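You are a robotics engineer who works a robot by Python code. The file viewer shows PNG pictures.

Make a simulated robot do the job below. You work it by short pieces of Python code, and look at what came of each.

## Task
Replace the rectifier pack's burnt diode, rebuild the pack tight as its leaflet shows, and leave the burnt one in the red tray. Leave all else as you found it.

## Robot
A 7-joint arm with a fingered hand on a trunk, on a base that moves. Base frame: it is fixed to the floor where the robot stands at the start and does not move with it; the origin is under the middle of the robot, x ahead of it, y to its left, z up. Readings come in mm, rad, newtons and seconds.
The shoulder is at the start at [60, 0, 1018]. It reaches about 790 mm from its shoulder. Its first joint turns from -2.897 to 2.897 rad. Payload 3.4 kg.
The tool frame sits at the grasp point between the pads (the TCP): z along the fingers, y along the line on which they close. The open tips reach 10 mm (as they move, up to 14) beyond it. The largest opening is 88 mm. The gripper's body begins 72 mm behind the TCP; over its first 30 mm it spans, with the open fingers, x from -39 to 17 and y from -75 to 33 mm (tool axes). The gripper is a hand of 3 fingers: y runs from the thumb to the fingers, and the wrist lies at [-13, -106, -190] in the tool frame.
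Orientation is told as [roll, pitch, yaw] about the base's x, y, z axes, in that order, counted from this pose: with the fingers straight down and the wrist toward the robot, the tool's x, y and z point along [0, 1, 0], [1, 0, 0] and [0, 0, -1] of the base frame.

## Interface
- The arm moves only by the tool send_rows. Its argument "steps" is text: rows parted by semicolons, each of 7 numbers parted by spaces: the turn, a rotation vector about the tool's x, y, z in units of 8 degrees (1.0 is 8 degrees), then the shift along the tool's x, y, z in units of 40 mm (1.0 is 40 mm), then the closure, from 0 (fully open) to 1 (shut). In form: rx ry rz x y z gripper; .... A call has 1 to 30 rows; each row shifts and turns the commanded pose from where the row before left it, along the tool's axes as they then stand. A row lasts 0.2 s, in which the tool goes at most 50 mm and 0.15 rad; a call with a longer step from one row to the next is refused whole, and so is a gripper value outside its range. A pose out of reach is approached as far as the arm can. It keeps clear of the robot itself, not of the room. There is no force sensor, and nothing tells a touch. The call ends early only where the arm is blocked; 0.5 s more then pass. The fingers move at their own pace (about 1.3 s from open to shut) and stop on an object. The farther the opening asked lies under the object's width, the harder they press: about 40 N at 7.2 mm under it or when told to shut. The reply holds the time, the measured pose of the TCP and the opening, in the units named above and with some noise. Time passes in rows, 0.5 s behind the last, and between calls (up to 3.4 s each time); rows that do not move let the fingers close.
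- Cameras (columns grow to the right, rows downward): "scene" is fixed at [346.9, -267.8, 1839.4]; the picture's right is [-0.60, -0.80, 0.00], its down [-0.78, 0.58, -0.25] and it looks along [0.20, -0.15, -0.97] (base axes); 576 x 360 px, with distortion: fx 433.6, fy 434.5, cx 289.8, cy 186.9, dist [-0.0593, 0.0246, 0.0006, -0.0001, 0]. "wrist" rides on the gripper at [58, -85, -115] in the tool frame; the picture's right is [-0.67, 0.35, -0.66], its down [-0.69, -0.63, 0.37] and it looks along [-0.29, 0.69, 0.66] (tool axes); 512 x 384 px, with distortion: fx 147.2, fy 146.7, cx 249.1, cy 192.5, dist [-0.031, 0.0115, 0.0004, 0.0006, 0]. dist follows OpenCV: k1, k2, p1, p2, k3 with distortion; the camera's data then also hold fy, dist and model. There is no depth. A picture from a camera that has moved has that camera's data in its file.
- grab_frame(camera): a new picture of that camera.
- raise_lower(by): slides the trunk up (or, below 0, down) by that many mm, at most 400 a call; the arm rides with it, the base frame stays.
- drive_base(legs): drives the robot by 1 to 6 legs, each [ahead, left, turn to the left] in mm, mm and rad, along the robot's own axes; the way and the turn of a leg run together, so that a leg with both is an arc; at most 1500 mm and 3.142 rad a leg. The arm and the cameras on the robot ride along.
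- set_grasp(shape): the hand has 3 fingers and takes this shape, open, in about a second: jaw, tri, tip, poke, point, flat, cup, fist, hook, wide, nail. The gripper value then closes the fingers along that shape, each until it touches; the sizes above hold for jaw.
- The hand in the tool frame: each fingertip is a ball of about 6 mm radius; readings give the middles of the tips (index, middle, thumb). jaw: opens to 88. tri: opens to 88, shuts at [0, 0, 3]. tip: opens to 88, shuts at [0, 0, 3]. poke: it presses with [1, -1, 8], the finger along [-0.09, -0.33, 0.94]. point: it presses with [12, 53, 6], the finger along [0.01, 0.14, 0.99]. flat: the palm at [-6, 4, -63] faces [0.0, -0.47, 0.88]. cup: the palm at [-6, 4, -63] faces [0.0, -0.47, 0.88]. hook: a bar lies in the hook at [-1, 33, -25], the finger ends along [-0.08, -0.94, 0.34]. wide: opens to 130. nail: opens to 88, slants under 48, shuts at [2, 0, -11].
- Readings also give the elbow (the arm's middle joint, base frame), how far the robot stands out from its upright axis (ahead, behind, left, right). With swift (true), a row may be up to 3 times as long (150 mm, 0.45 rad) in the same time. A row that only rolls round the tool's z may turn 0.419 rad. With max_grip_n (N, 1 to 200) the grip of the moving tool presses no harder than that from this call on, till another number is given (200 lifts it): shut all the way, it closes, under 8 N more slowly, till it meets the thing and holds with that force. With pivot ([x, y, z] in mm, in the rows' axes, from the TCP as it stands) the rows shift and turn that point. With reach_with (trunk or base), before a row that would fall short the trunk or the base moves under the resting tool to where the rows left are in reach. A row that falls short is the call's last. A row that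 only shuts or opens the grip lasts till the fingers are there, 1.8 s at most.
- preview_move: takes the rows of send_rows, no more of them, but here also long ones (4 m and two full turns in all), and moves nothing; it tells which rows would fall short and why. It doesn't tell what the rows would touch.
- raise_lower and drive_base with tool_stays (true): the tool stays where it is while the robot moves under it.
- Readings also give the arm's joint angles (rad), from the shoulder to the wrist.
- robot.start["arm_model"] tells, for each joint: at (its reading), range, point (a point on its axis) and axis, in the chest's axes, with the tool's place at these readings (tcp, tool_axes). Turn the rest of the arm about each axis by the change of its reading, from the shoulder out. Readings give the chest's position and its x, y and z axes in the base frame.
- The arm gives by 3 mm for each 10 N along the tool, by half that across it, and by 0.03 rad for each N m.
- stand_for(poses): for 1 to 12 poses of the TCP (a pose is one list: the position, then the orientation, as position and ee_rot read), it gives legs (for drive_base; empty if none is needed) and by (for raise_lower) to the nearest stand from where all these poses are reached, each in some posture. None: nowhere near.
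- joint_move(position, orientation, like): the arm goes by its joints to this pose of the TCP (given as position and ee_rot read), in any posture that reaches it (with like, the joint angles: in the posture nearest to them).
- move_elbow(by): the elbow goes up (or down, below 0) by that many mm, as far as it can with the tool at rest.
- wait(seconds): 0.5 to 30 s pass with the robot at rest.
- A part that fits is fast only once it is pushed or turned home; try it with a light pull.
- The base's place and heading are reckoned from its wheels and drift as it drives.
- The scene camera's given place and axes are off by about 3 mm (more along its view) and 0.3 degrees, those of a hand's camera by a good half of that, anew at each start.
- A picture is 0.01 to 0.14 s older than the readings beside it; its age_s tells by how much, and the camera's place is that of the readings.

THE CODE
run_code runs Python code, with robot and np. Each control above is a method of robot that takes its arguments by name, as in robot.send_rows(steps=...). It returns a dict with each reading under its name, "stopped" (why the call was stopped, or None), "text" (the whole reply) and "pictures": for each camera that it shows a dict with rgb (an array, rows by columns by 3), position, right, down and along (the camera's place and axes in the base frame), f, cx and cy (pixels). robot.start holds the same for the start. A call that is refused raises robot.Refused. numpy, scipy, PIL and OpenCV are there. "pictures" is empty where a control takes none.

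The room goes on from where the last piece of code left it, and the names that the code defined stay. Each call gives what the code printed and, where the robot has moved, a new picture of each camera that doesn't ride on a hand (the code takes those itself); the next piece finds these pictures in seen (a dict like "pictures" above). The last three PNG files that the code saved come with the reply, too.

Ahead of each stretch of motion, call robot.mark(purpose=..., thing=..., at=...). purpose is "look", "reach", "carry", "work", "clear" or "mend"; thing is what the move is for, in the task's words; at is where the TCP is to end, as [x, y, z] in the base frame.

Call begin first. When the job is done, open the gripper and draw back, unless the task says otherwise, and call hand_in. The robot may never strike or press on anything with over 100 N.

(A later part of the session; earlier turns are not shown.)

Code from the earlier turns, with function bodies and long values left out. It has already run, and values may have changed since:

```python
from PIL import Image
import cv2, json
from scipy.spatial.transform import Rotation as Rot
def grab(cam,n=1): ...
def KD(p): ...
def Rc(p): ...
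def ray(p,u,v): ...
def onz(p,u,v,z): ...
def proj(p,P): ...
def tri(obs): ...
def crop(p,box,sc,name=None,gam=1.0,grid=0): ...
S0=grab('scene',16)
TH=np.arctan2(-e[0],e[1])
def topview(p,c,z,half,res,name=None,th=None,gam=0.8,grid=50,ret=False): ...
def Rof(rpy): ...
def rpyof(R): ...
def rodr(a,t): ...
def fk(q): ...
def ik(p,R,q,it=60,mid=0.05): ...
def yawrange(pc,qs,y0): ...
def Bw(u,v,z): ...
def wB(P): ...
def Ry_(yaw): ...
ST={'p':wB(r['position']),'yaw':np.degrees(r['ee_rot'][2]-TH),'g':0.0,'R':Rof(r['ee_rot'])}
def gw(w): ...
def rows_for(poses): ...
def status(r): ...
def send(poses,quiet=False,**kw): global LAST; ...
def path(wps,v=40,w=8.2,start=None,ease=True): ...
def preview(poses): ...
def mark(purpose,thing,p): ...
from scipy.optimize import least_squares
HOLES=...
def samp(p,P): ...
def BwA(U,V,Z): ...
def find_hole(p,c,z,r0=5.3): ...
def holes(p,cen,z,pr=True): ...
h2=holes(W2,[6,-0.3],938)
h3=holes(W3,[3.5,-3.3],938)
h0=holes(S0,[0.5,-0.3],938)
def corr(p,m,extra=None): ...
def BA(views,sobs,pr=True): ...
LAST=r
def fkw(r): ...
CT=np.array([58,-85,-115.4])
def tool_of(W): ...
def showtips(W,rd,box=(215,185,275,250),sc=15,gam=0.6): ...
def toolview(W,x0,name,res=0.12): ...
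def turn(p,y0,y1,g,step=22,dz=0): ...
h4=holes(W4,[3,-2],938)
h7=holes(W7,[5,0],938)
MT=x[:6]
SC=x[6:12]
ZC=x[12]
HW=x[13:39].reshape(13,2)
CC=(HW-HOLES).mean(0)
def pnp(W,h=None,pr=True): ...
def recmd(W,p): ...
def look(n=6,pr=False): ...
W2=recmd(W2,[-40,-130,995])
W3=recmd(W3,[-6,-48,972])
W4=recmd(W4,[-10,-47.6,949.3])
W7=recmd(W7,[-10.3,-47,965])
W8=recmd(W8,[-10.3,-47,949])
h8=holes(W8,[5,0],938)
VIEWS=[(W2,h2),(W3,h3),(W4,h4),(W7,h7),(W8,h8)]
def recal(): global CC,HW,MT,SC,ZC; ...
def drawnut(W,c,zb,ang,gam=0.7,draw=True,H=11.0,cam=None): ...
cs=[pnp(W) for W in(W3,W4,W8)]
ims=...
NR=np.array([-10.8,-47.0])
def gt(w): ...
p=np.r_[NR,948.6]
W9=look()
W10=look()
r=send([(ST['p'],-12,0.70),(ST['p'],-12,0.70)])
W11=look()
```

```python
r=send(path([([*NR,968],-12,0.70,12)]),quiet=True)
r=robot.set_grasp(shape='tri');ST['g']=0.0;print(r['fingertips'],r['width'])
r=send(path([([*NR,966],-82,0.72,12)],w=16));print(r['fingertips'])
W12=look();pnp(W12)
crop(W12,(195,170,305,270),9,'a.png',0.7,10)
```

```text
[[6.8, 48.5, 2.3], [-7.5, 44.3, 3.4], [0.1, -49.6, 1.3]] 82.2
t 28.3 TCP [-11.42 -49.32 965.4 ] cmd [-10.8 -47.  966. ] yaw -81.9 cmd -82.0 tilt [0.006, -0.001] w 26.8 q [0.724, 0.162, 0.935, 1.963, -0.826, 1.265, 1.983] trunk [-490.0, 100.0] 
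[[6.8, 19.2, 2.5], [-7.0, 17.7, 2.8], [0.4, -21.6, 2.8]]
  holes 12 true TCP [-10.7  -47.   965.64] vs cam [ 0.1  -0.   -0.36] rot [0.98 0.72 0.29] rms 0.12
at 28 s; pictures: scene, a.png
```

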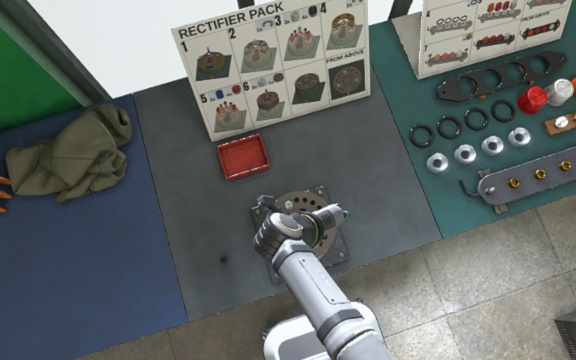

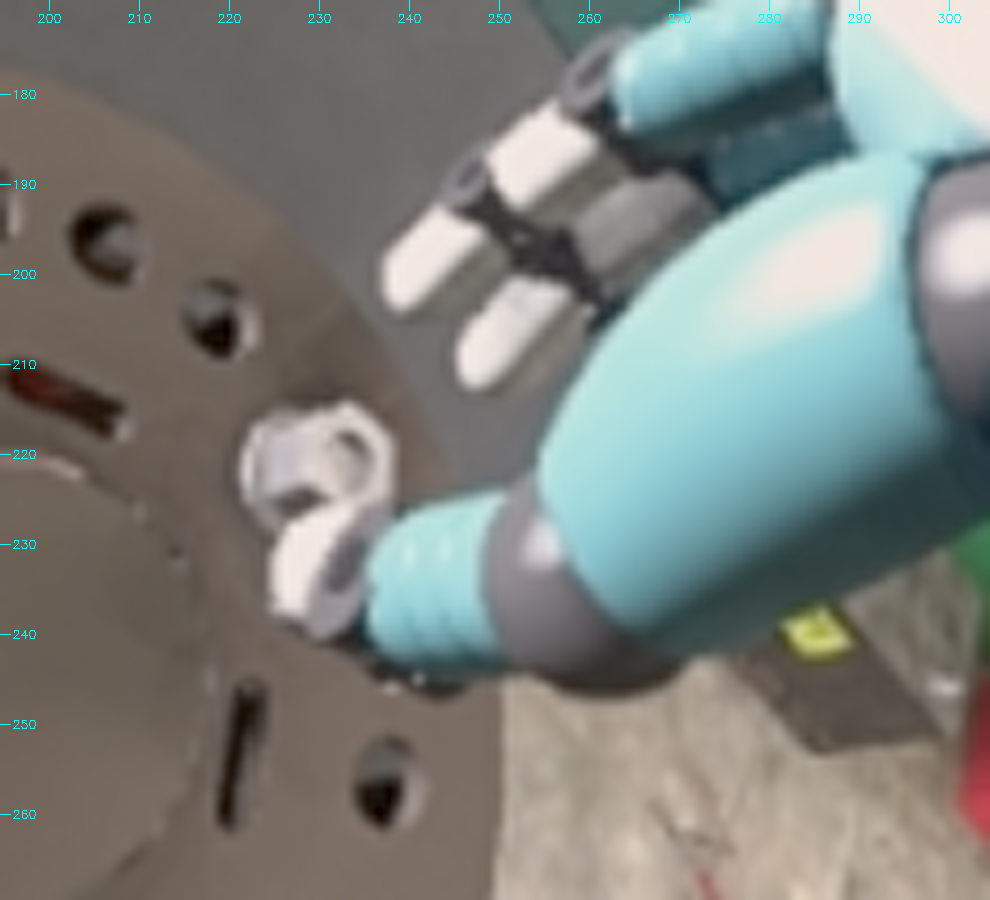

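```python
def tips(r): 
    f=np.array(r['fingertips']);print('  tips',f.tolist(),'gap %.1f'%((f[0,1]+f[1,1])/2-f[2,1]))
p=np.r_[NR,948.6]
mark('reach','right nut',p)
r=send([([*NR,963],-82,0.80),([*NR,960],-82,0.80),([*NR,956],-82,0.80),([*NR,951],-82,0.80),(p,-82,0.80)]);tips(r)
mark('work','right nut',p)
r=send([(p,-82,gt(5)),(p,-82,gt(5)),(p,-82,gt(5))],max_grip_n=15);tips(r)
W13=look();pnp(W13)
r=send(turn(p,-82,-22,gt(5),step=10,dz=0.2));tips(r)
W14=look();pnp(W14)
Image.fromarray(np.vstack([np.hstack([drawnut(W,NR,ZC,an,draw=d) for W,an in((W13,38),(W14,38))]) for d in(False,True)])).save('a.png')
```

```text
t 29.7 TCP [ -9.41 -47.78 948.8 ] cmd [-10.8 -47.  948.6] yaw -81.7 cmd -82.0 tilt [0.004, -0.003] w 15.4 q [0.702, 0.201, 0.922, 1.99, -0.864, 1.244, 2.035] trunk [-490.0, 100.0] 
  tips [[7.1, 14.8, 4.6], [-6.1, 15.0, 3.5], [0.5, -14.7, 3.5]] gap 29.6
t 31.1 TCP [ -8.57 -47.17 948.9 ] cmd [-10.8 -47.  948.6] yaw -81.7 cmd -82.0 tilt [0.005, -0.003] w 6.7 q [0.7, 0.202, 0.922, 1.988, -0.866, 1.244, 2.039] trunk [-490.0, 100.0] 
  tips [[7.5, 5.7, 2.3], [-6.9, 10.7, 2.4], [1.7, -9.6, 2.0]] gap 17.8
  holes 10 true TCP [ -9.35 -45.81 948.88] vs cam [1.45 1.19 0.28] rot [ 0.37 -0.25 -0.62] rms 0.15
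t 33.1 TCP [ -9.04 -44.58 949.2 ] cmd [-10.8 -47.  948.8] yaw -21.8 cmd -22.0 tilt [0.0, -0.004] w 8.2 q [0.6, -0.185, 0.497, 2.309, -0.251, 0.384, 0.511] trunk [-490.0, 100.0] 
  tips [[7.2, 5.1, 1.4], [-7.8, 10.0, 2.8], [1.7, -9.6, 2.0]] gap 17.1
  holes 9 true TCP [-11.   -44.   948.65] vs cam [-0.2   3.   -0.15] rot [-0.43  0.33 -1.77] rms 0.07
at 33 s; pictures: scene, a.png
```

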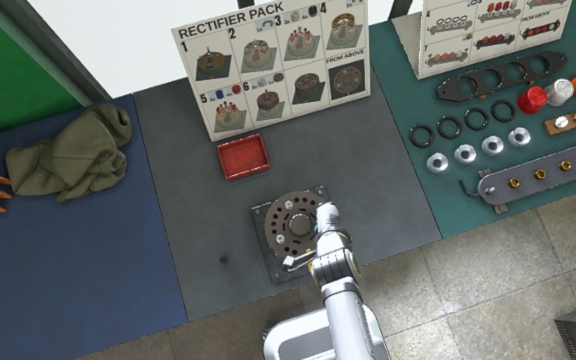

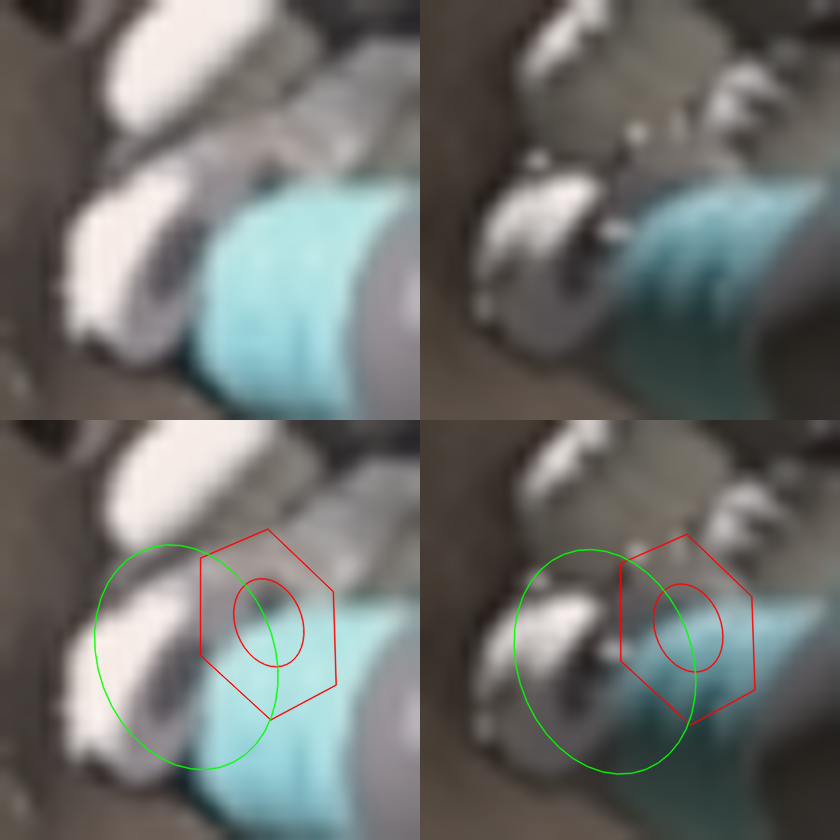

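```python
r=send(turn(ST['p'],-22,68,gt(5),step=11,dz=0.3));tips(r)
W15=look();pnp(W15)
f=np.array(r['fingertips'])
assert f[2,1]<-7
r=send(turn(ST['p'],68,158,gt(5),step=11,dz=0.3));tips(r)
W16=look();pnp(W16)
r=send([(ST['p'],158,0.76),(ST['p'],158,0.76)]);tips(r)
W17=look();c=pnp(W17)
Image.fromarray(np.vstack([np.hstack([drawnut(W,NR,ZC,an,draw=d) for W,an in((W15,8),(W16,38),(W17,38))]) for d in(False,True)])).save('a.png')
crop(W17,(0,0,512,384),2,'b.png',0.8)
```

```text
t 35.8 TCP [-14.44 -48.25 948.6 ] cmd [-10.8 -47.  949.1] yaw 68.1 cmd 68.0 tilt [0.004, -0.001] w 6.9 q [0.223, 0.218, -0.213, 1.88, 0.75, 1.203, -1.95] trunk [-490.0, 100.0] 
  tips [[7.0, 6.1, 3.5], [-6.5, 11.4, 3.5], [0.3, -9.1, 1.5]] gap 17.9
  holes 2 true TCP [-13.82 -46.72 948.71] vs cam [-3.02  0.28 -0.39] rot [ 0.11 -0.02 -0.12] rms 0.02
t 38.3 TCP [-10.22 -51.56 947.8 ] cmd [-10.8 -47.  949.4] yaw 158.2 cmd 158.0 tilt [0.003, -0.003] w 8.1 q [0.175, 0.616, 0.01, 1.295, 0.134, 1.866, -2.916] trunk [-490.0, 100.0] 
  tips [[7.1, 6.4, 2.4], [-6.5, 11.4, 3.5], [0.9, -9.3, 1.9]] gap 18.2
  holes 8 true TCP [-10.48 -50.01 949.43] vs cam [ 0.32 -3.01  0.03] rot [ 1.2  -0.57 -1.2 ] rms 0.09
t 39.6 TCP [-10.32 -48.52 948.2 ] cmd [-10.8 -47.  949.4] yaw 158.2 cmd 158.0 tilt [0.001, -0.001] w 21.6 q [0.171, 0.614, 0.014, 1.297, 0.138, 1.862, -2.913] trunk [-490.0, 100.0] 
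  tips [[6.9, 16.0, 3.2], [-7.0, 15.7, 2.4], [-0.4, -16.8, 3.0]] gap 32.6
  holes 8 true TCP [ -9.88 -46.42 949.17] vs cam [ 0.92  0.58 -0.23] rot [ 1.03 -0.49 -0.95] rms 0.1
at 40 s; pictures: scene, a.png, b.png
```

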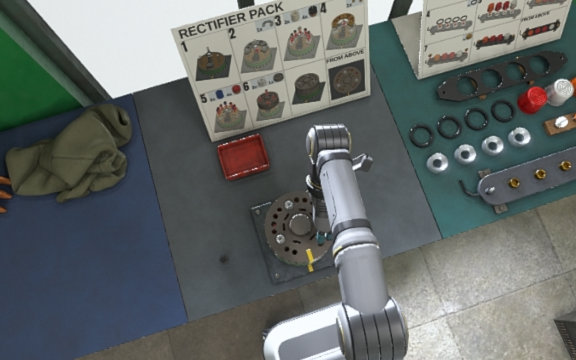

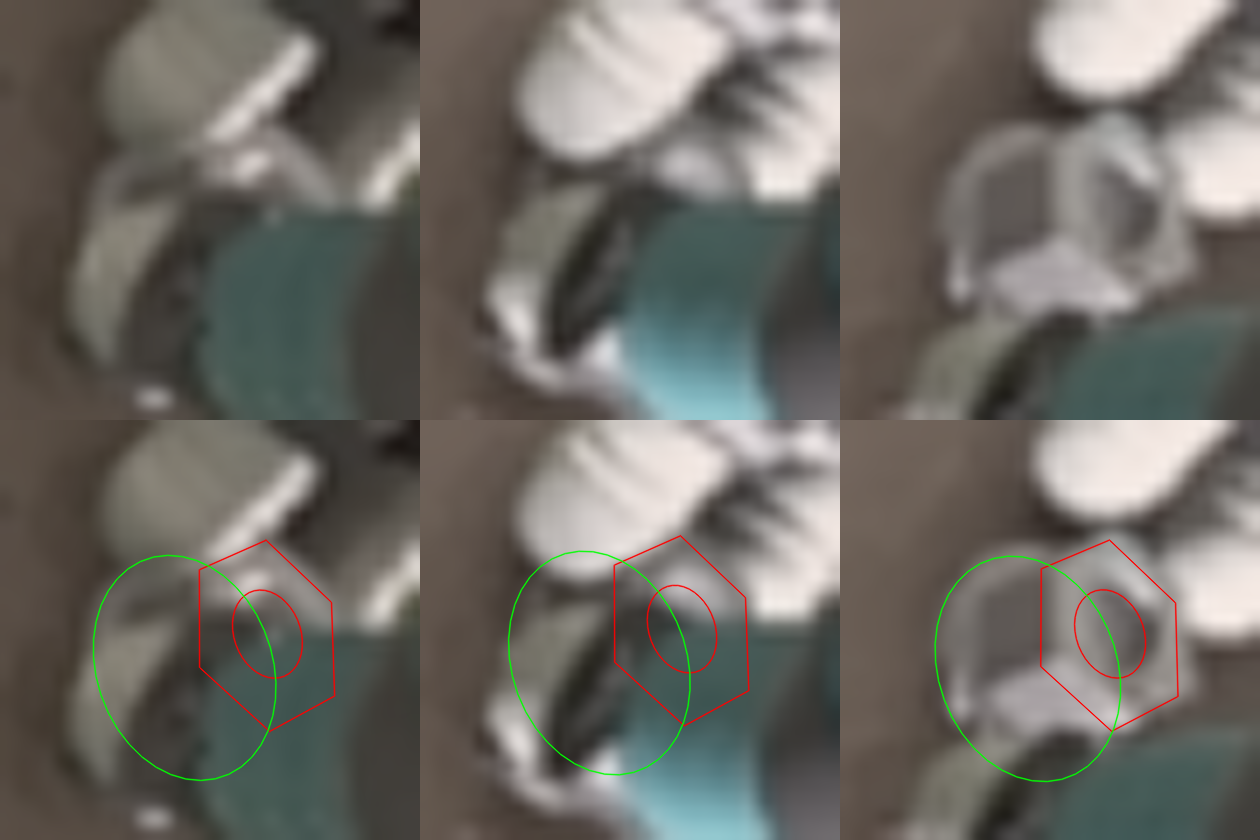

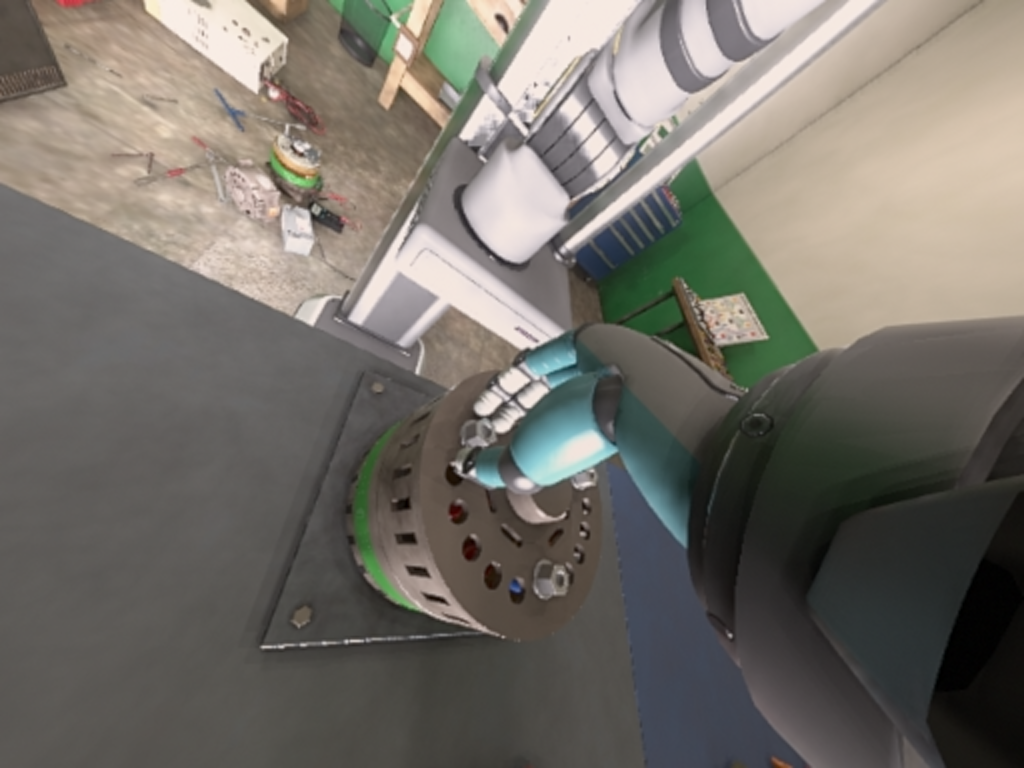

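```python
def addview(W):
    c=corr(W,MT);h=holes(c,CC,ZC,False);VIEWS.append((W,h));print(len(h))
for W in(W11,W12,W17): addview(W)
recal()
NR=CC+[-13.2,-47.7];NB=CC+[50,10.0];NL=CC+[-14.2,47.8];print(NR,NB,NL)
def sideview(W,c,zb,cam=None,marks=(0,11),gam=0.7):
    """rectify onto the vertical plane through c that faces the camera"""
    cam=cam or pnp(W,pr=False);o=wB(cam['position']);d=np.array(c)-o[:2];d/=np.linalg.norm(d);t=np.array([d[1],-d[0]])
    res=0.1;s_=np.arange(-16,16,res);z=np.arange(zb+34,zb-16,-res)
    S,Z=np.meshgrid(s_,z);uv=proj(cam,BwA(c[0]+t[0]*S,c[1]+t[1]*S,Z)).astype(np.float32)
    a=cv2.remap(W['rgb'].astype(np.float32),uv[...,0],uv[...,1],cv2.INTER_CUBIC);a=(255*(np.clip(a,0,255)/255)**gam).astype(np.uint8).copy()
    for k in range(-14,34,2):
        Y=int((34-k)/res);cv2.line(a,(0,Y),(12 if k%10 else 25,Y),(0,255,255),1);cv2.circle(a,(160,Y),1,(255,0,0) if k%10==0 else (0,255,255),-1)
        if k%10==0: cv2.putText(a,str(k),(28,Y+4),0,0.4,(0,255,255),1)
    return a
Image.fromarray(np.hstack([sideview(W,NR,ZC) for W in(W4,W8,W11,W17)])).save('a.png')
```

```text
9
12
8
mount [-0.34  3.12 -1.91 -1.46 -0.84 -0.34] +- [0.99 0.62 0.99 1.62 1.34 1.46]
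scene [-0.61 -0.49  1.08  0.18 -0.96 -5.08]
z 937.3447665620682 1.5672159644103234 centre [2.01 0.66] [0.27 0.45] rms 0.46924517443503905
[[-0.07  0.6   0.5   0.65 -0.28  0.52]
 [-0.04  0.11  0.01  0.17  0.18  0.06]
 [-0.02 -0.61 -0.35 -0.19 -0.01 -0.39]
 [-0.22  0.08  0.07 -0.01  0.11 -0.23]
 [ 0.01  0.04  0.   -0.05  0.12  0.36]
 [ 0.15 -0.08  0.07 -0.09 -0.13 -0.29]
 [-0.04 -0.12 -0.22  0.04  0.04  0.21]
 [ 0.25 -0.02 -0.02  0.03 -0.23 -0.28]]
[-11.19 -47.04] [52.01 10.66] [-12.19  48.46]
at 40 s; pictures: a.png
```

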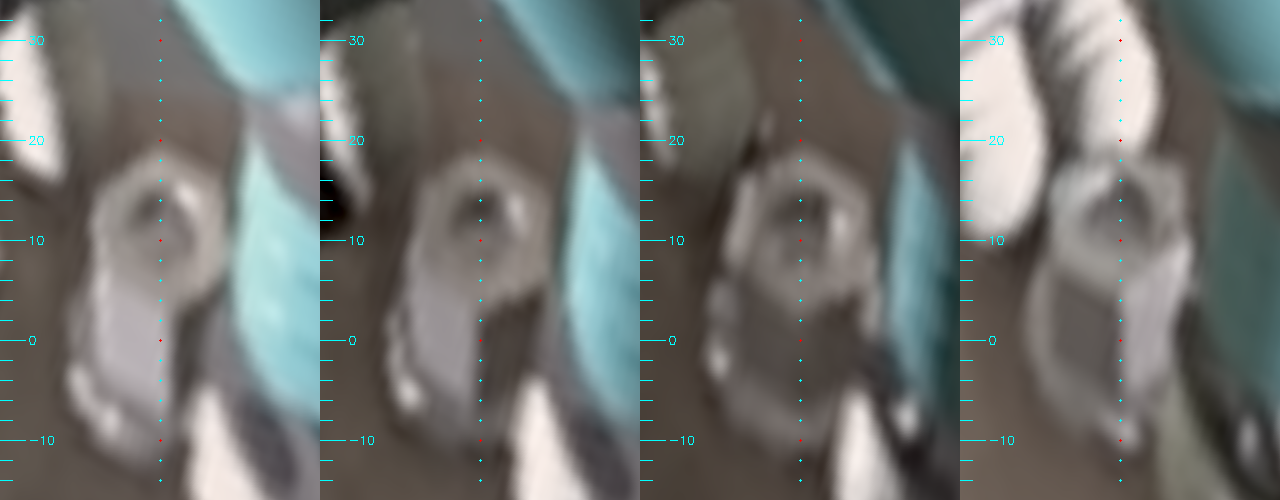

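```python
GO=0.76
def at(c,z,yaw,off=(0.8,0.3)):
    """TCP place that puts the point c at tool (x,y)=off"""
    t=np.radians(yaw);ex=np.array([-np.sin(t),np.cos(t)]);ey=np.array([np.cos(t),np.sin(t)])
    return np.r_[np.array(c)-off[0]*ex-off[1]*ey,z]
def spin(c,z0,z1,y0,y1,g,step=13,off=(0.8,0.3),lift=0):
    n=int(np.ceil(abs(y1-y0)/step))+1;inc=np.ones(n);inc[0]=inc[-1]=0.5;s_=np.cumsum(inc)/inc.sum();out=[]
    for i,t in enumerate(s_):
        y=y0+(y1-y0)*t;up=lift*min(1,(i+1)/2,(n-1-i)/2.5)
        out.append((at(c,z0+(z1-z0)*t+up,y,off),y,g))
    return out
def grip(w=5,N=15,n=2,quiet=False):
    r=send([(ST['p'],ST['yaw'],gt(w))]*n,quiet=True,max_grip_n=N)
    if not quiet: tips(r);print('  width',r['width'])
    return r
def intool(W,c):
    T=pnp(W,pr=False)['true'];t=np.radians(W['yaw']);d=np.array(c)-T[:2]
    print('  part in tool x,y: %.1f %.1f'%(d@[-np.sin(t),np.cos(t)],d@[np.cos(t),np.sin(t)]),'dz %.1f'%(T[2]-W['cmd'][2]))
ZN=ZC+11.2   # TCP height for a nut that is home
rise=1.3
mark('reach','right nut',at(NR,ZN+rise,-142))
r=send(spin(NR,ST['p'][2],ZN+rise,158,-142,GO,step=22,lift=12));tips(r)
W18=look();intool(W18,NR)
mark('work','right nut',at(NR,ZN+rise+1.3,158))
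grip();W19=look();intool(W19,NR)
Image.fromarray(np.hstack([sideview(W,NR,ZC) for W in(W17,W18,W19)])).save('a.png')
```

```text
Traceback (most recent call last):
  File "code32", line 23, in <module>
    r=send(spin(NR,ST['p'][2],ZN+rise,158,-142,GO,step=22,lift=12));tips(r)
  File "code7", line 25, in send
    r=robot.send_rows(steps='; '.join(rows),**kw);LAST=r
Refused: row 1 steps farther than a row can; nothing moved
at 40 s; pictures: scene
```

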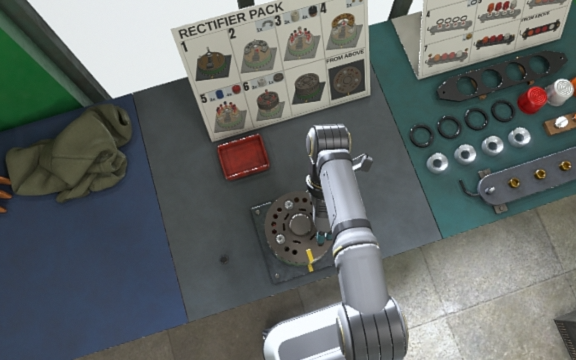

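```python
def swing(c,z0,z1,y0,y1,g,lift=12,off=(0.8,0.3),step=23):
    sg=np.sign(y1-y0);zt=max(z0,z1)+lift
    out=[(at(c,z0+(zt-z0)*.5,y0+sg*3,off),y0+sg*3,g),(at(c,zt,y0+sg*11,off),y0+sg*11,g)]
    a,b=y0+sg*11,y1-sg*11;n=int(np.ceil(abs(b-a)/step))
    out+=[(at(c,zt,a+(b-a)*(i+1)/n,off),a+(b-a)*(i+1)/n,g) for i in range(n)]
    out+=[(at(c,zt-(zt-z1)*.3,y1-sg*3,off),y1-sg*3,g),(at(c,zt-(zt-z1)*.75,y1,off),y1,g),(at(c,z1,y1,off),y1,g)]
    return out
mark('reach','right nut',at(NR,ZN+rise,-142))
r=send(swing(NR,ST['p'][2],ZN+rise,158,-142,GO));tips(r)
W18=look();intool(W18,NR)
mark('work','right nut',at(NR,ZN+rise+1.3,158))
grip();W19=look();intool(W19,NR)
Image.fromarray(np.hstack([sideview(W,NR,ZC) for W in(W17,W18,W19)])).save('a.png')
```

```text
t 43.7 TCP [-11.18 -48.5  948.8 ] cmd [-11.45 -46.23 949.84] yaw -142.1 cmd -142.0 tilt [0.002, -0.002] w 21.6 q [2.278, -0.869, 1.894, 1.503, 0.26, 1.682, 2.073] trunk [-490.0, 100.0] 
  tips [[6.9, 16.0, 3.2], [-7.0, 15.7, 2.4], [-0.4, -16.8, 3.0]] gap 32.6
  part in tool x,y: 1.1 0.3 dz -1.4
  tips [[7.3, 10.2, 2.3], [-7.2, 8.8, 2.9], [-2.5, -8.8, 2.6]] gap 18.3
  width 9.5
  part in tool x,y: 1.9 1.1 dz -1.9
at 45 s; pictures: scene, a.png
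```

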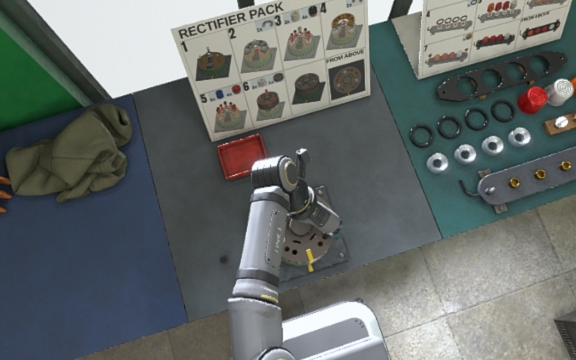

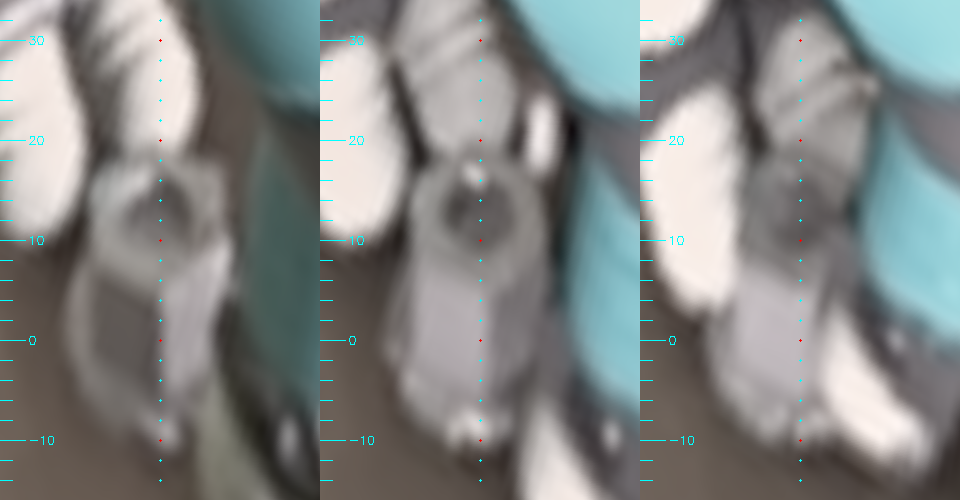

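```python
r=send(spin(NR,ST['p'][2],ZN+rise+1.3,-142,158,gt(5),step=13));tips(r)
W20=look();intool(W20,NR)
r=send([(ST['p'],158,GO),(ST['p'],158,GO)],quiet=True)
W21=look();intool(W21,NR)
Image.fromarray(np.hstack([sideview(W,NR,ZC) for W in(W17,W20,W21)])).save('a.png')
```

```text
t 50.9 TCP [ -8.   -46.98 949.4 ] cmd [-10.61 -46.41 951.14] yaw 157.8 cmd 158.0 tilt [-0.001, 0.004] w 7.8 q [0.262, 0.616, 0.152, 1.293, 0.087, 1.855, -2.861] trunk [-490.0, 100.0] 
  tips [[6.3, 11.2, 2.7], [-7.8, 6.6, 1.9], [0.6, -7.6, 2.1]] gap 16.5
  part in tool x,y: 2.4 1.6 dz -0.5
  part in tool x,y: 1.0 0.8 dz 0.9
at 52 s; pictures: scene, a.png
```

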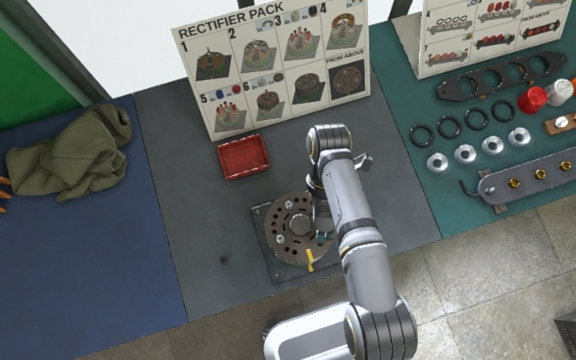

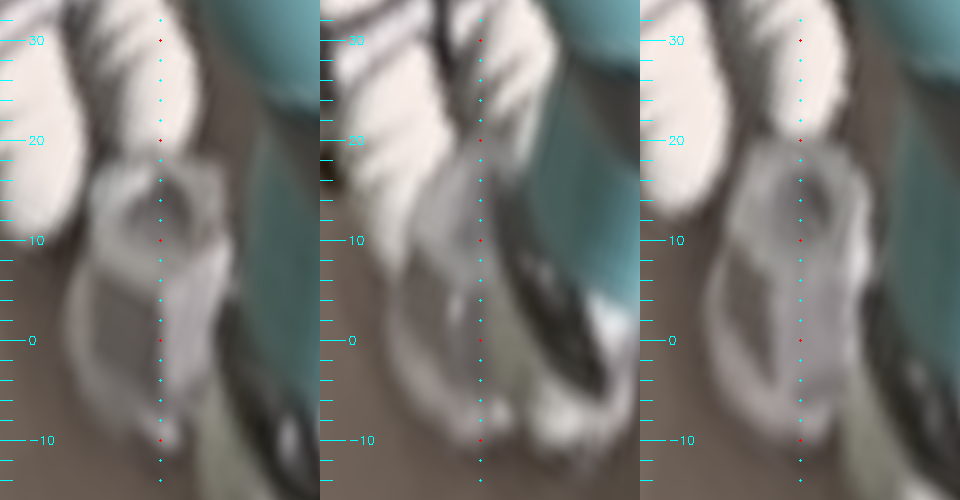

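```python
def unstroke(c,rise,name,y0=-142,y1=158,pull=2.5,pitch=1.5):
    mark('work',name,at(c,ZN+rise,y1))
    send(swing(c,ST['p'][2],ZN+rise,ST['yaw'],y0,GO),quiet=True)
    Wa=look();r=grip()
    z1=ZN+rise+pitch*(y1-y0)/360
    ps=spin(c,ZN+rise,z1,y0,y1,gt(5),step=13)
    if pull: ps.append((at(c,z1+pull,y1),y1,gt(5)))
    r=send(ps);tips(r)
    Wb=look();intool(Wb,c)
    return Wa,Wb
rise=2.4
Wa,Wb=unstroke(NR,rise,'right nut')
Image.fromarray(np.hstack([sideview(W,NR,ZC) for W in(W21,Wa,W20,Wb)])).save('a.png')
```

```text
  tips [[7.3, 11.4, 3.9], [-8.1, 7.6, 2.2], [0.1, -8.5, 1.9]] gap 18.0
  width 10.0
t 63.9 TCP [ -8.13 -46.28 951.5 ] cmd [-10.61 -46.41 954.69] yaw 158.4 cmd 158.0 tilt [-0.002, 0.0] w 7.5 q [0.311, 0.625, 0.23, 1.283, 0.052, 1.868, -2.838] trunk [-490.0, 100.0] 
  tips [[7.3, 11.4, 3.9], [-6.6, 7.2, 3.4], [1.3, -9.0, 2.0]] gap 18.3
  part in tool x,y: 2.6 1.2 dz -1.9
at 64 s; pictures: scene, a.png
```

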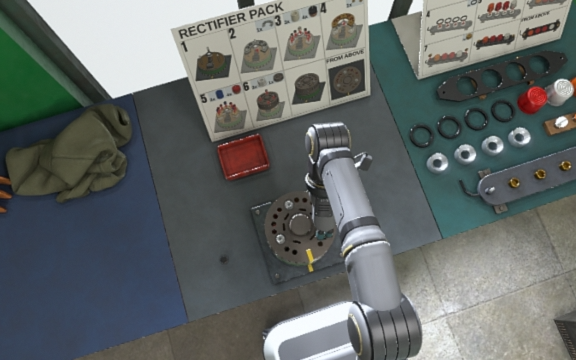

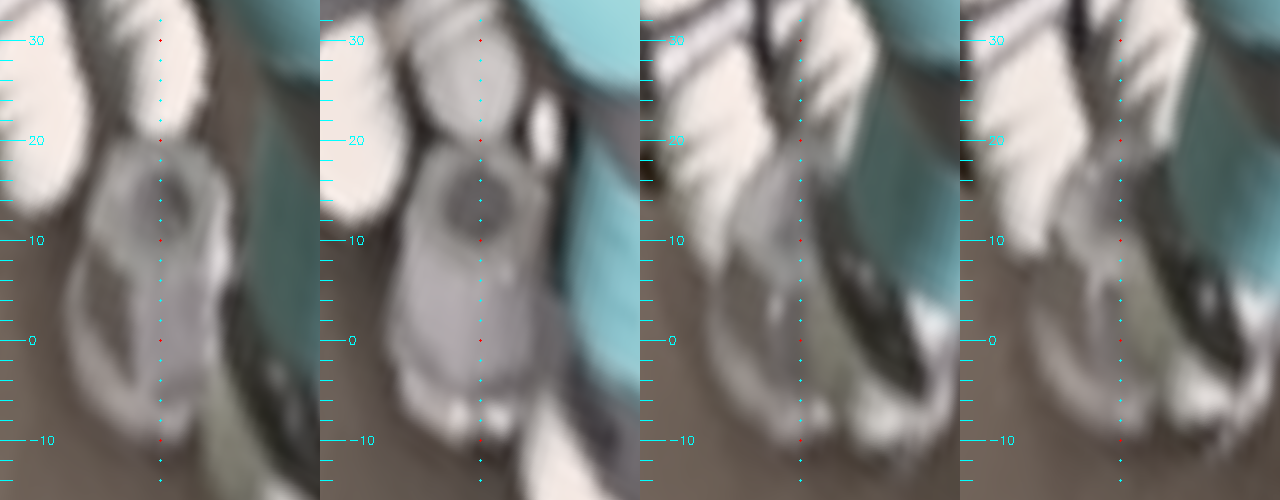

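```python
def release(g=None,n=2): return send([(ST['p'],ST['yaw'],GO if g is None else g)]*n,quiet=True)
Wprev=Wb
release();rise=3.6
Wa,Wb=unstroke(NR,rise,'right nut')
Image.fromarray(np.hstack([sideview(W,NR,ZC) for W in(Wa,Wprev,Wb)])).save('a.png')
```

```text
tips [[6.6, 10.1, 3.8], [-8.5, 5.3, 2.0], [-0.4, -8.8, 2.3]] gap 16.5
  width 8.4
t 76.7 TCP [-10.34 -46.94 955.8 ] cmd [-10.61 -46.41 955.89] yaw 158.0 cmd 158.0 tilt [0.0, -0.006] w 6.7 q [0.344, 0.625, 0.279, 1.279, 0.037, 1.878, -2.815] trunk [-490.0, 100.0] 
  tips [[8.3, 9.7, 4.4], [-7.1, 6.9, 2.6], [1.2, -10.7, 1.7]] gap 19.0
  part in tool x,y: 1.9 0.5 dz 0.5
at 77 s; pictures: scene, a.png
```

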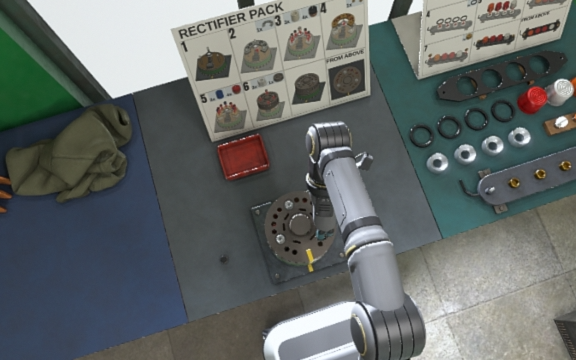

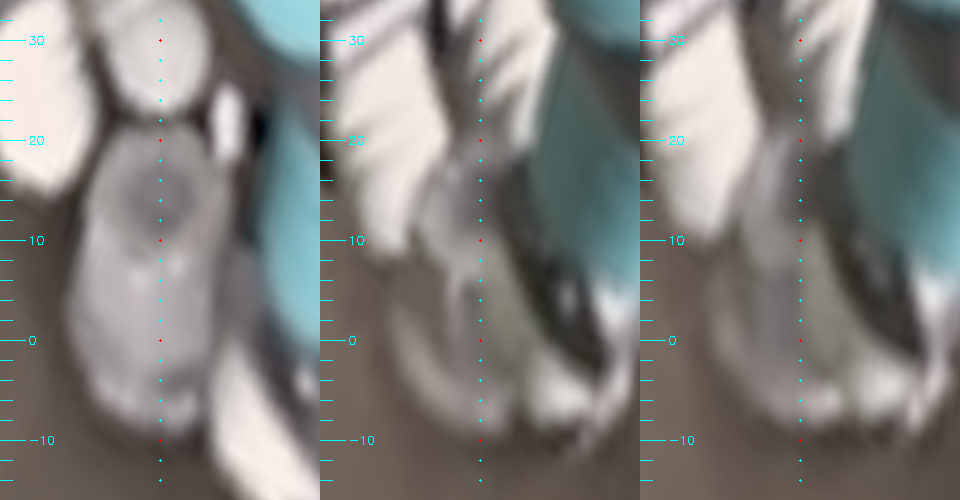

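```python
Wprev=Wb
release();rise=4.3
Wa,Wb=unstroke(NR,rise,'right nut',pull=2.0)
Image.fromarray(np.hstack([sideview(W,NR,ZC) for W in(Wa,Wprev,Wb)])).save('a.png')
```

```text
tips [[6.9, 11.5, 3.3], [-7.5, 7.3, 2.1], [0.9, -10.0, 0.6]] gap 19.4
  width 11.6
t 89.8 TCP [ -9.24 -46.77 959.4 ] cmd [-10.61 -46.41 956.09] yaw 158.1 cmd 158.0 tilt [-0.001, -0.002] w 7.4 q [0.316, 0.613, 0.236, 1.283, 0.056, 1.88, -2.833] trunk [-490.0, 100.0] 
  tips [[7.5, 9.6, 2.9], [-7.5, 6.7, 1.8], [0.0, -7.9, 1.9]] gap 16.1
Traceback (most recent call last):
  File "code35", line 11, in unstroke
    Wb=look();intool(Wb,c)
              ~~~~~~^^^^^^
  File "code32", line 18, in intool
    T=pnp(W,pr=False)['true'];t=np.radians(W['yaw']);d=np.array(c)-T[:2]
      ~~~^^^^^^^^^^^^
  File "code24", line 11, in pnp
    f=least_squares(lambda e:np.r_[((proj(mk(e),P)-uv)/0.2).ravel(),e[:3]/3,e[3:]/2.5],np.zeros(6),loss='soft_l1',f_scale=2)
  File "code24", line 11, in <lambda>
    f=least_squares(lambda e:np.r_[((proj(mk(e),P)-uv)/0.2).ravel(),e[:3]/3,e[3:]/2.5],np.zeros(6),loss='soft_l1',f_scale=2)
                                     ~~~~~~~~~~~~~^~~
ValueError: operands could not be broadcast together with shapes (0,2) (0,)
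at 90 s; pictures: scene
```

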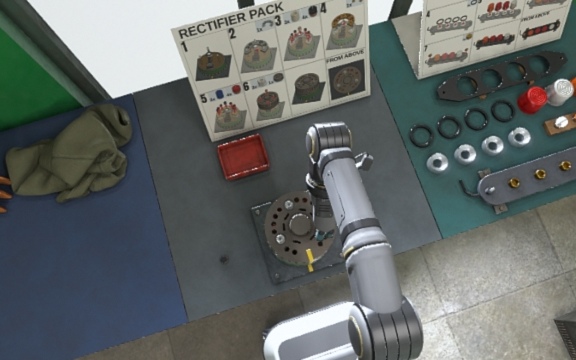

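```python
def pnp(W,h=None,pr=True):
    cam=corr(W,MT)
    Pt,Rt=tool_of(W)
    def mk(e):
        Rr=Rot.from_rotvec(e[3:]/1000).as_matrix();q=dict(cam);Rn=Rr@Rc(cam)
        q.update(position=Pt+e[:3]+Rr@(cam['position']-Pt),right=Rn[:,0],down=Rn[:,1],along=Rn[:,2]);return q
    e0=np.r_[np.array(W.get('raw',W['position']))-W['position'],0,0,0]
    best={}
    for e in(np.zeros(6),e0):
        h=holes(mk(e),CC,ZC,False)
        if len(h)>len(best): best=h
    for it in range(2):
        h=best
        if len(h)==0:
            c=mk(e0);c['true']=wB(Pt+e0[:3]);print('no holes');return c
        k=list(h);P=BwA(HW[k,0],HW[k,1],ZC);uv=np.array([h[i][3] for i in k])
        f=least_squares(lambda e:np.r_[((proj(mk(e),P)-uv)/0.2).ravel(),(e[:3]-e0[:3])/2,e[3:]/2.0],e0,loss='soft_l1',f_scale=2)
        if it==0:
            h=holes(mk(f.x),CC,ZC,False)
            if len(h)>=len(best): best=h
    T=wB(Pt+f.x[:3])
    if pr: print('  holes',len(k),'true TCP',T,'vs cmd',T-wB(Pt),'raw',wB(Pt+e0[:3])-wB(Pt),'rot',f.x[3:],'rms',round(np.std(f.fun[:-6])*0.2,2))
    c=mk(f.x);c['true']=T;return c
Wb=look(pr=True);pnp(Wb);pnp(Wprev);intool(Wb,NR)
Image.fromarray(np.hstack([sideview(W,NR,ZC) for W in(Wprev,Wb)])).save('a.png')
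print(LAST['text'])
```

```text
cam err [-0.22  0.69  3.27] yaw err 0.22 tilt mrad [-2.25 -0.39]
  holes 9 true TCP [-11.   -45.08 959.56] vs cmd [-0.39  1.33  3.47] raw [-0.22  0.69  3.27] rot [ 0.35 -0.32 -0.35] rms 0.09
  holes 9 true TCP [-10.01 -45.51 956.48] vs cmd [0.61 0.91 0.58] raw [ 0.32 -0.71 -0.68] rot [ 1.25 -0.65 -1.6 ] rms 0.13
  part in tool x,y: 1.9 -0.6 dz 3.5
t: 89.8
position: [432.3, -417.4, 959.4]
ee_rot: [-0.001, -0.002, 2.426]
width: 7.4
shape: tri
fingertips: [[7.5, 9.6, 2.9], [-7.5, 6.7, 1.8], [0.0, -7.9, 1.9]]
joint angles: [0.316, 0.613, 0.236, 1.283, 0.056, 1.88, -2.833]
elbow: [239.9, -354.1, 1210.7]
joints allow a turn about the tool's z of: [2.793, -0.524]
trunk travel left (down, up): [-490.0, 100.0]
robot x, y, heading: [34.2, -229.6, -0.324]
stands out: [589.0, 256.0, 271.0, 266.0]
chest position: [36.8, -234.8, 1017.4]
chest axes: [[0.9476, -0.3195, 0.0001], [0.3195, 0.9476, -0.0004], [0.0, 0.0004, 1.0]]
at 90 s; pictures: a.png
```

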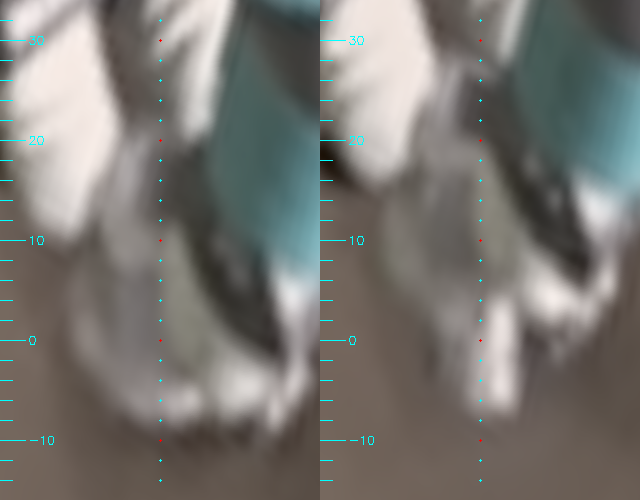

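```python
Wc=look(16)
a=crop(Wc,(215,190,270,245),11,None,0.7,5);b=crop(Wprev,(215,190,270,245),11,None,0.7,5)
Image.fromarray(np.hstack([b,a])).save('a.png')
Sx=grab('scene',8);crop(Sx,(290,190,360,260),12,'b.png',0.7,10)
```

```text
at 90 s; pictures: a.png, b.png
```

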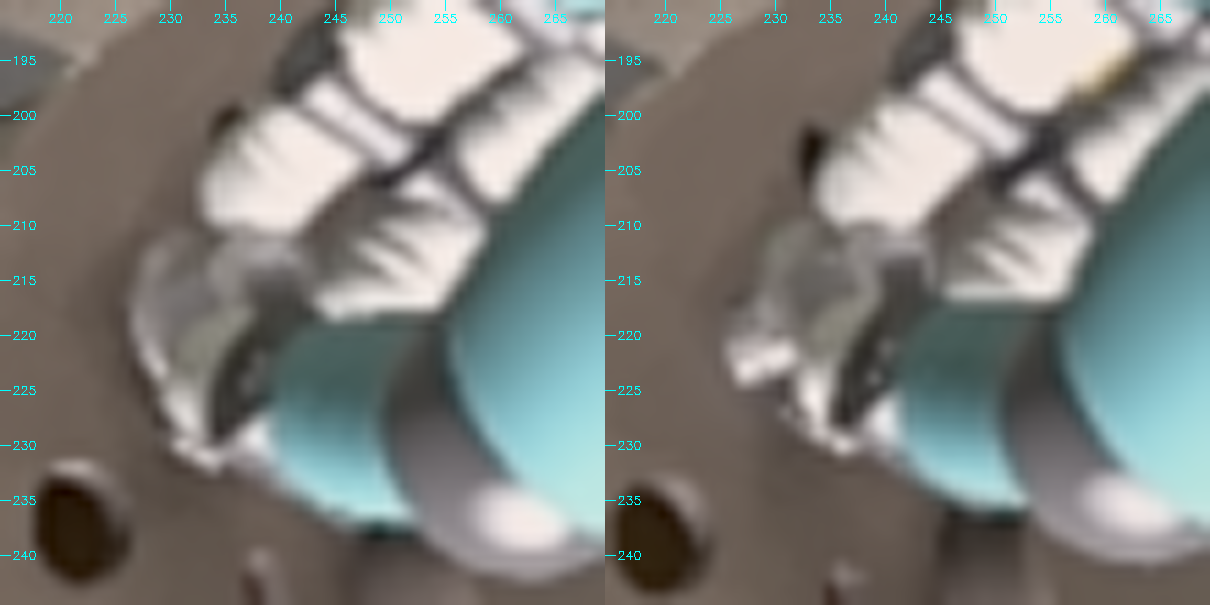

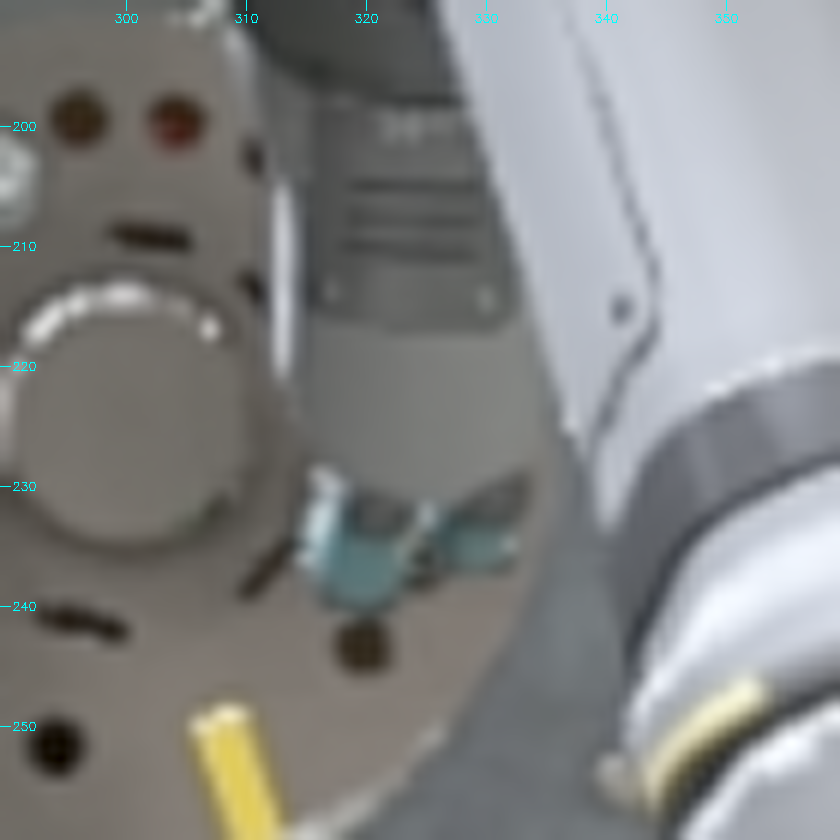

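```python
PARK={'nR':np.array([-60.,-150]),'nB':np.array([-60.,-200]),'nL':np.array([-60.,-250])}
mark('carry','right nut',[*PARK['nR'],831])
p=ST['p'].copy()
r=send([(p+[0,0,4],158,ST['g']),(p+[0,0,12],158,ST['g']),(p+[0,0,20],158,ST['g'])]);tips(r)
Wd=look(12);cd=pnp(Wd)
a=crop(Wd,(205,190,270,250),11,None,0.7,5)
Image.fromarray(a).save('a.png')
Image.fromarray(sideview(Wd,NR,ZC)).save('b.png')
```

```text
t 91.1 TCP [-10.74 -45.49 979.8 ] cmd [-10.61 -46.41 976.09] yaw 158.0 cmd 158.0 tilt [-0.001, -0.002] w 7.8 q [0.318, 0.595, 0.241, 1.243, 0.059, 1.936, -2.82] trunk [-490.0, 100.0] 
  tips [[8.4, 10.8, 3.3], [-7.0, 6.2, 2.5], [1.8, -9.2, 1.6]] gap 17.7
  holes 10 true TCP [-11.25 -44.86 979.74] vs cmd [-0.64  1.55  3.65] raw [-0.34  0.49  2.63] rot [ 0.68 -0.82 -1.17] rms 0.1
at 91 s; pictures: scene, a.png, b.png
```

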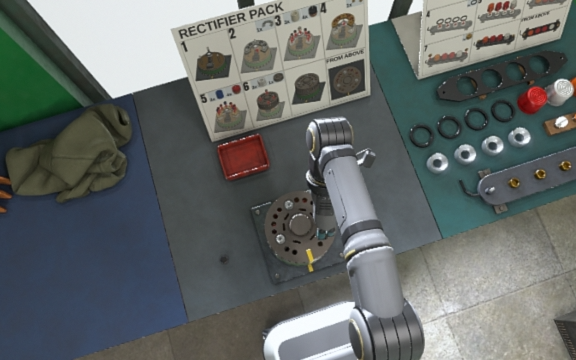

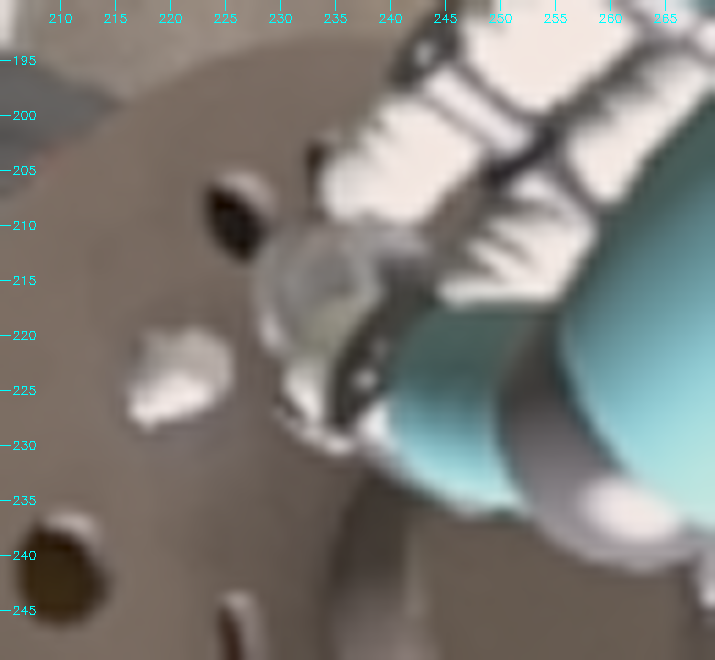

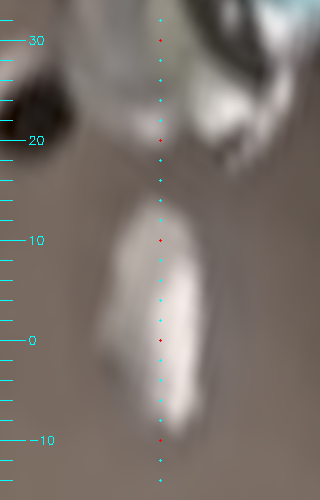

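```python
def anchor(T,pr=True):
    d=np.array(T)-ST['p']
    if pr: print('  re-anchor',d)
    ST['p']=np.array(T,float)
anchor(cd['true'])
cams={k:pnp(W,pr=False) for k,W in dict(W2=W2,W3=W3,W4=W4,W7=W7,W17=W17,Wd=Wd,W18=W18).items()}
SCc=corr(S0,SC)
ims=[topview(cams[k],Bw(0,-150,0),820,200,1.0,grid=50,gam=0.6) for k in('W2','W3','W7','W17','W18')]+[topview(SCc,Bw(0,-150,0),820,200,1.0,grid=50,gam=0.6)]
Image.fromarray(np.vstack([np.hstack(ims[:3]),np.hstack(ims[3:])])).save('a.png')
ims=[topview(cams[k],Bw(-90,-95,0),820,30,0.15,grid=10,gam=0.6) for k in('W2','W7','W17')]+[topview(cams[k],Bw(95,-95,0),820,30,0.15,grid=10,gam=0.6) for k in('W3','W18','W17')]
Image.fromarray(np.vstack([np.hstack(ims[:3]),np.hstack(ims[3:])])).save('b.png')
print({k:wB(c['position']) for k,c in cams.items()})
```

```text
re-anchor [-0.64  1.55  3.65]
{'W2': array([ -97.09,  -40.85, 1111.1 ]), 'W3': array([  64.08,   30.56, 1087.11]), 'W4': array([  -1.58,   56.77, 1063.9 ]), 'W7': array([ -97.46,   12.07, 1080.5 ]), 'W17': array([  50.8 , -132.24, 1064.45]), 'Wd': array([  49.7 , -130.73, 1094.76]), 'W18': array([  92.89,  -35.67, 1063.74])}
at 91 s; pictures: a.png, b.png
```

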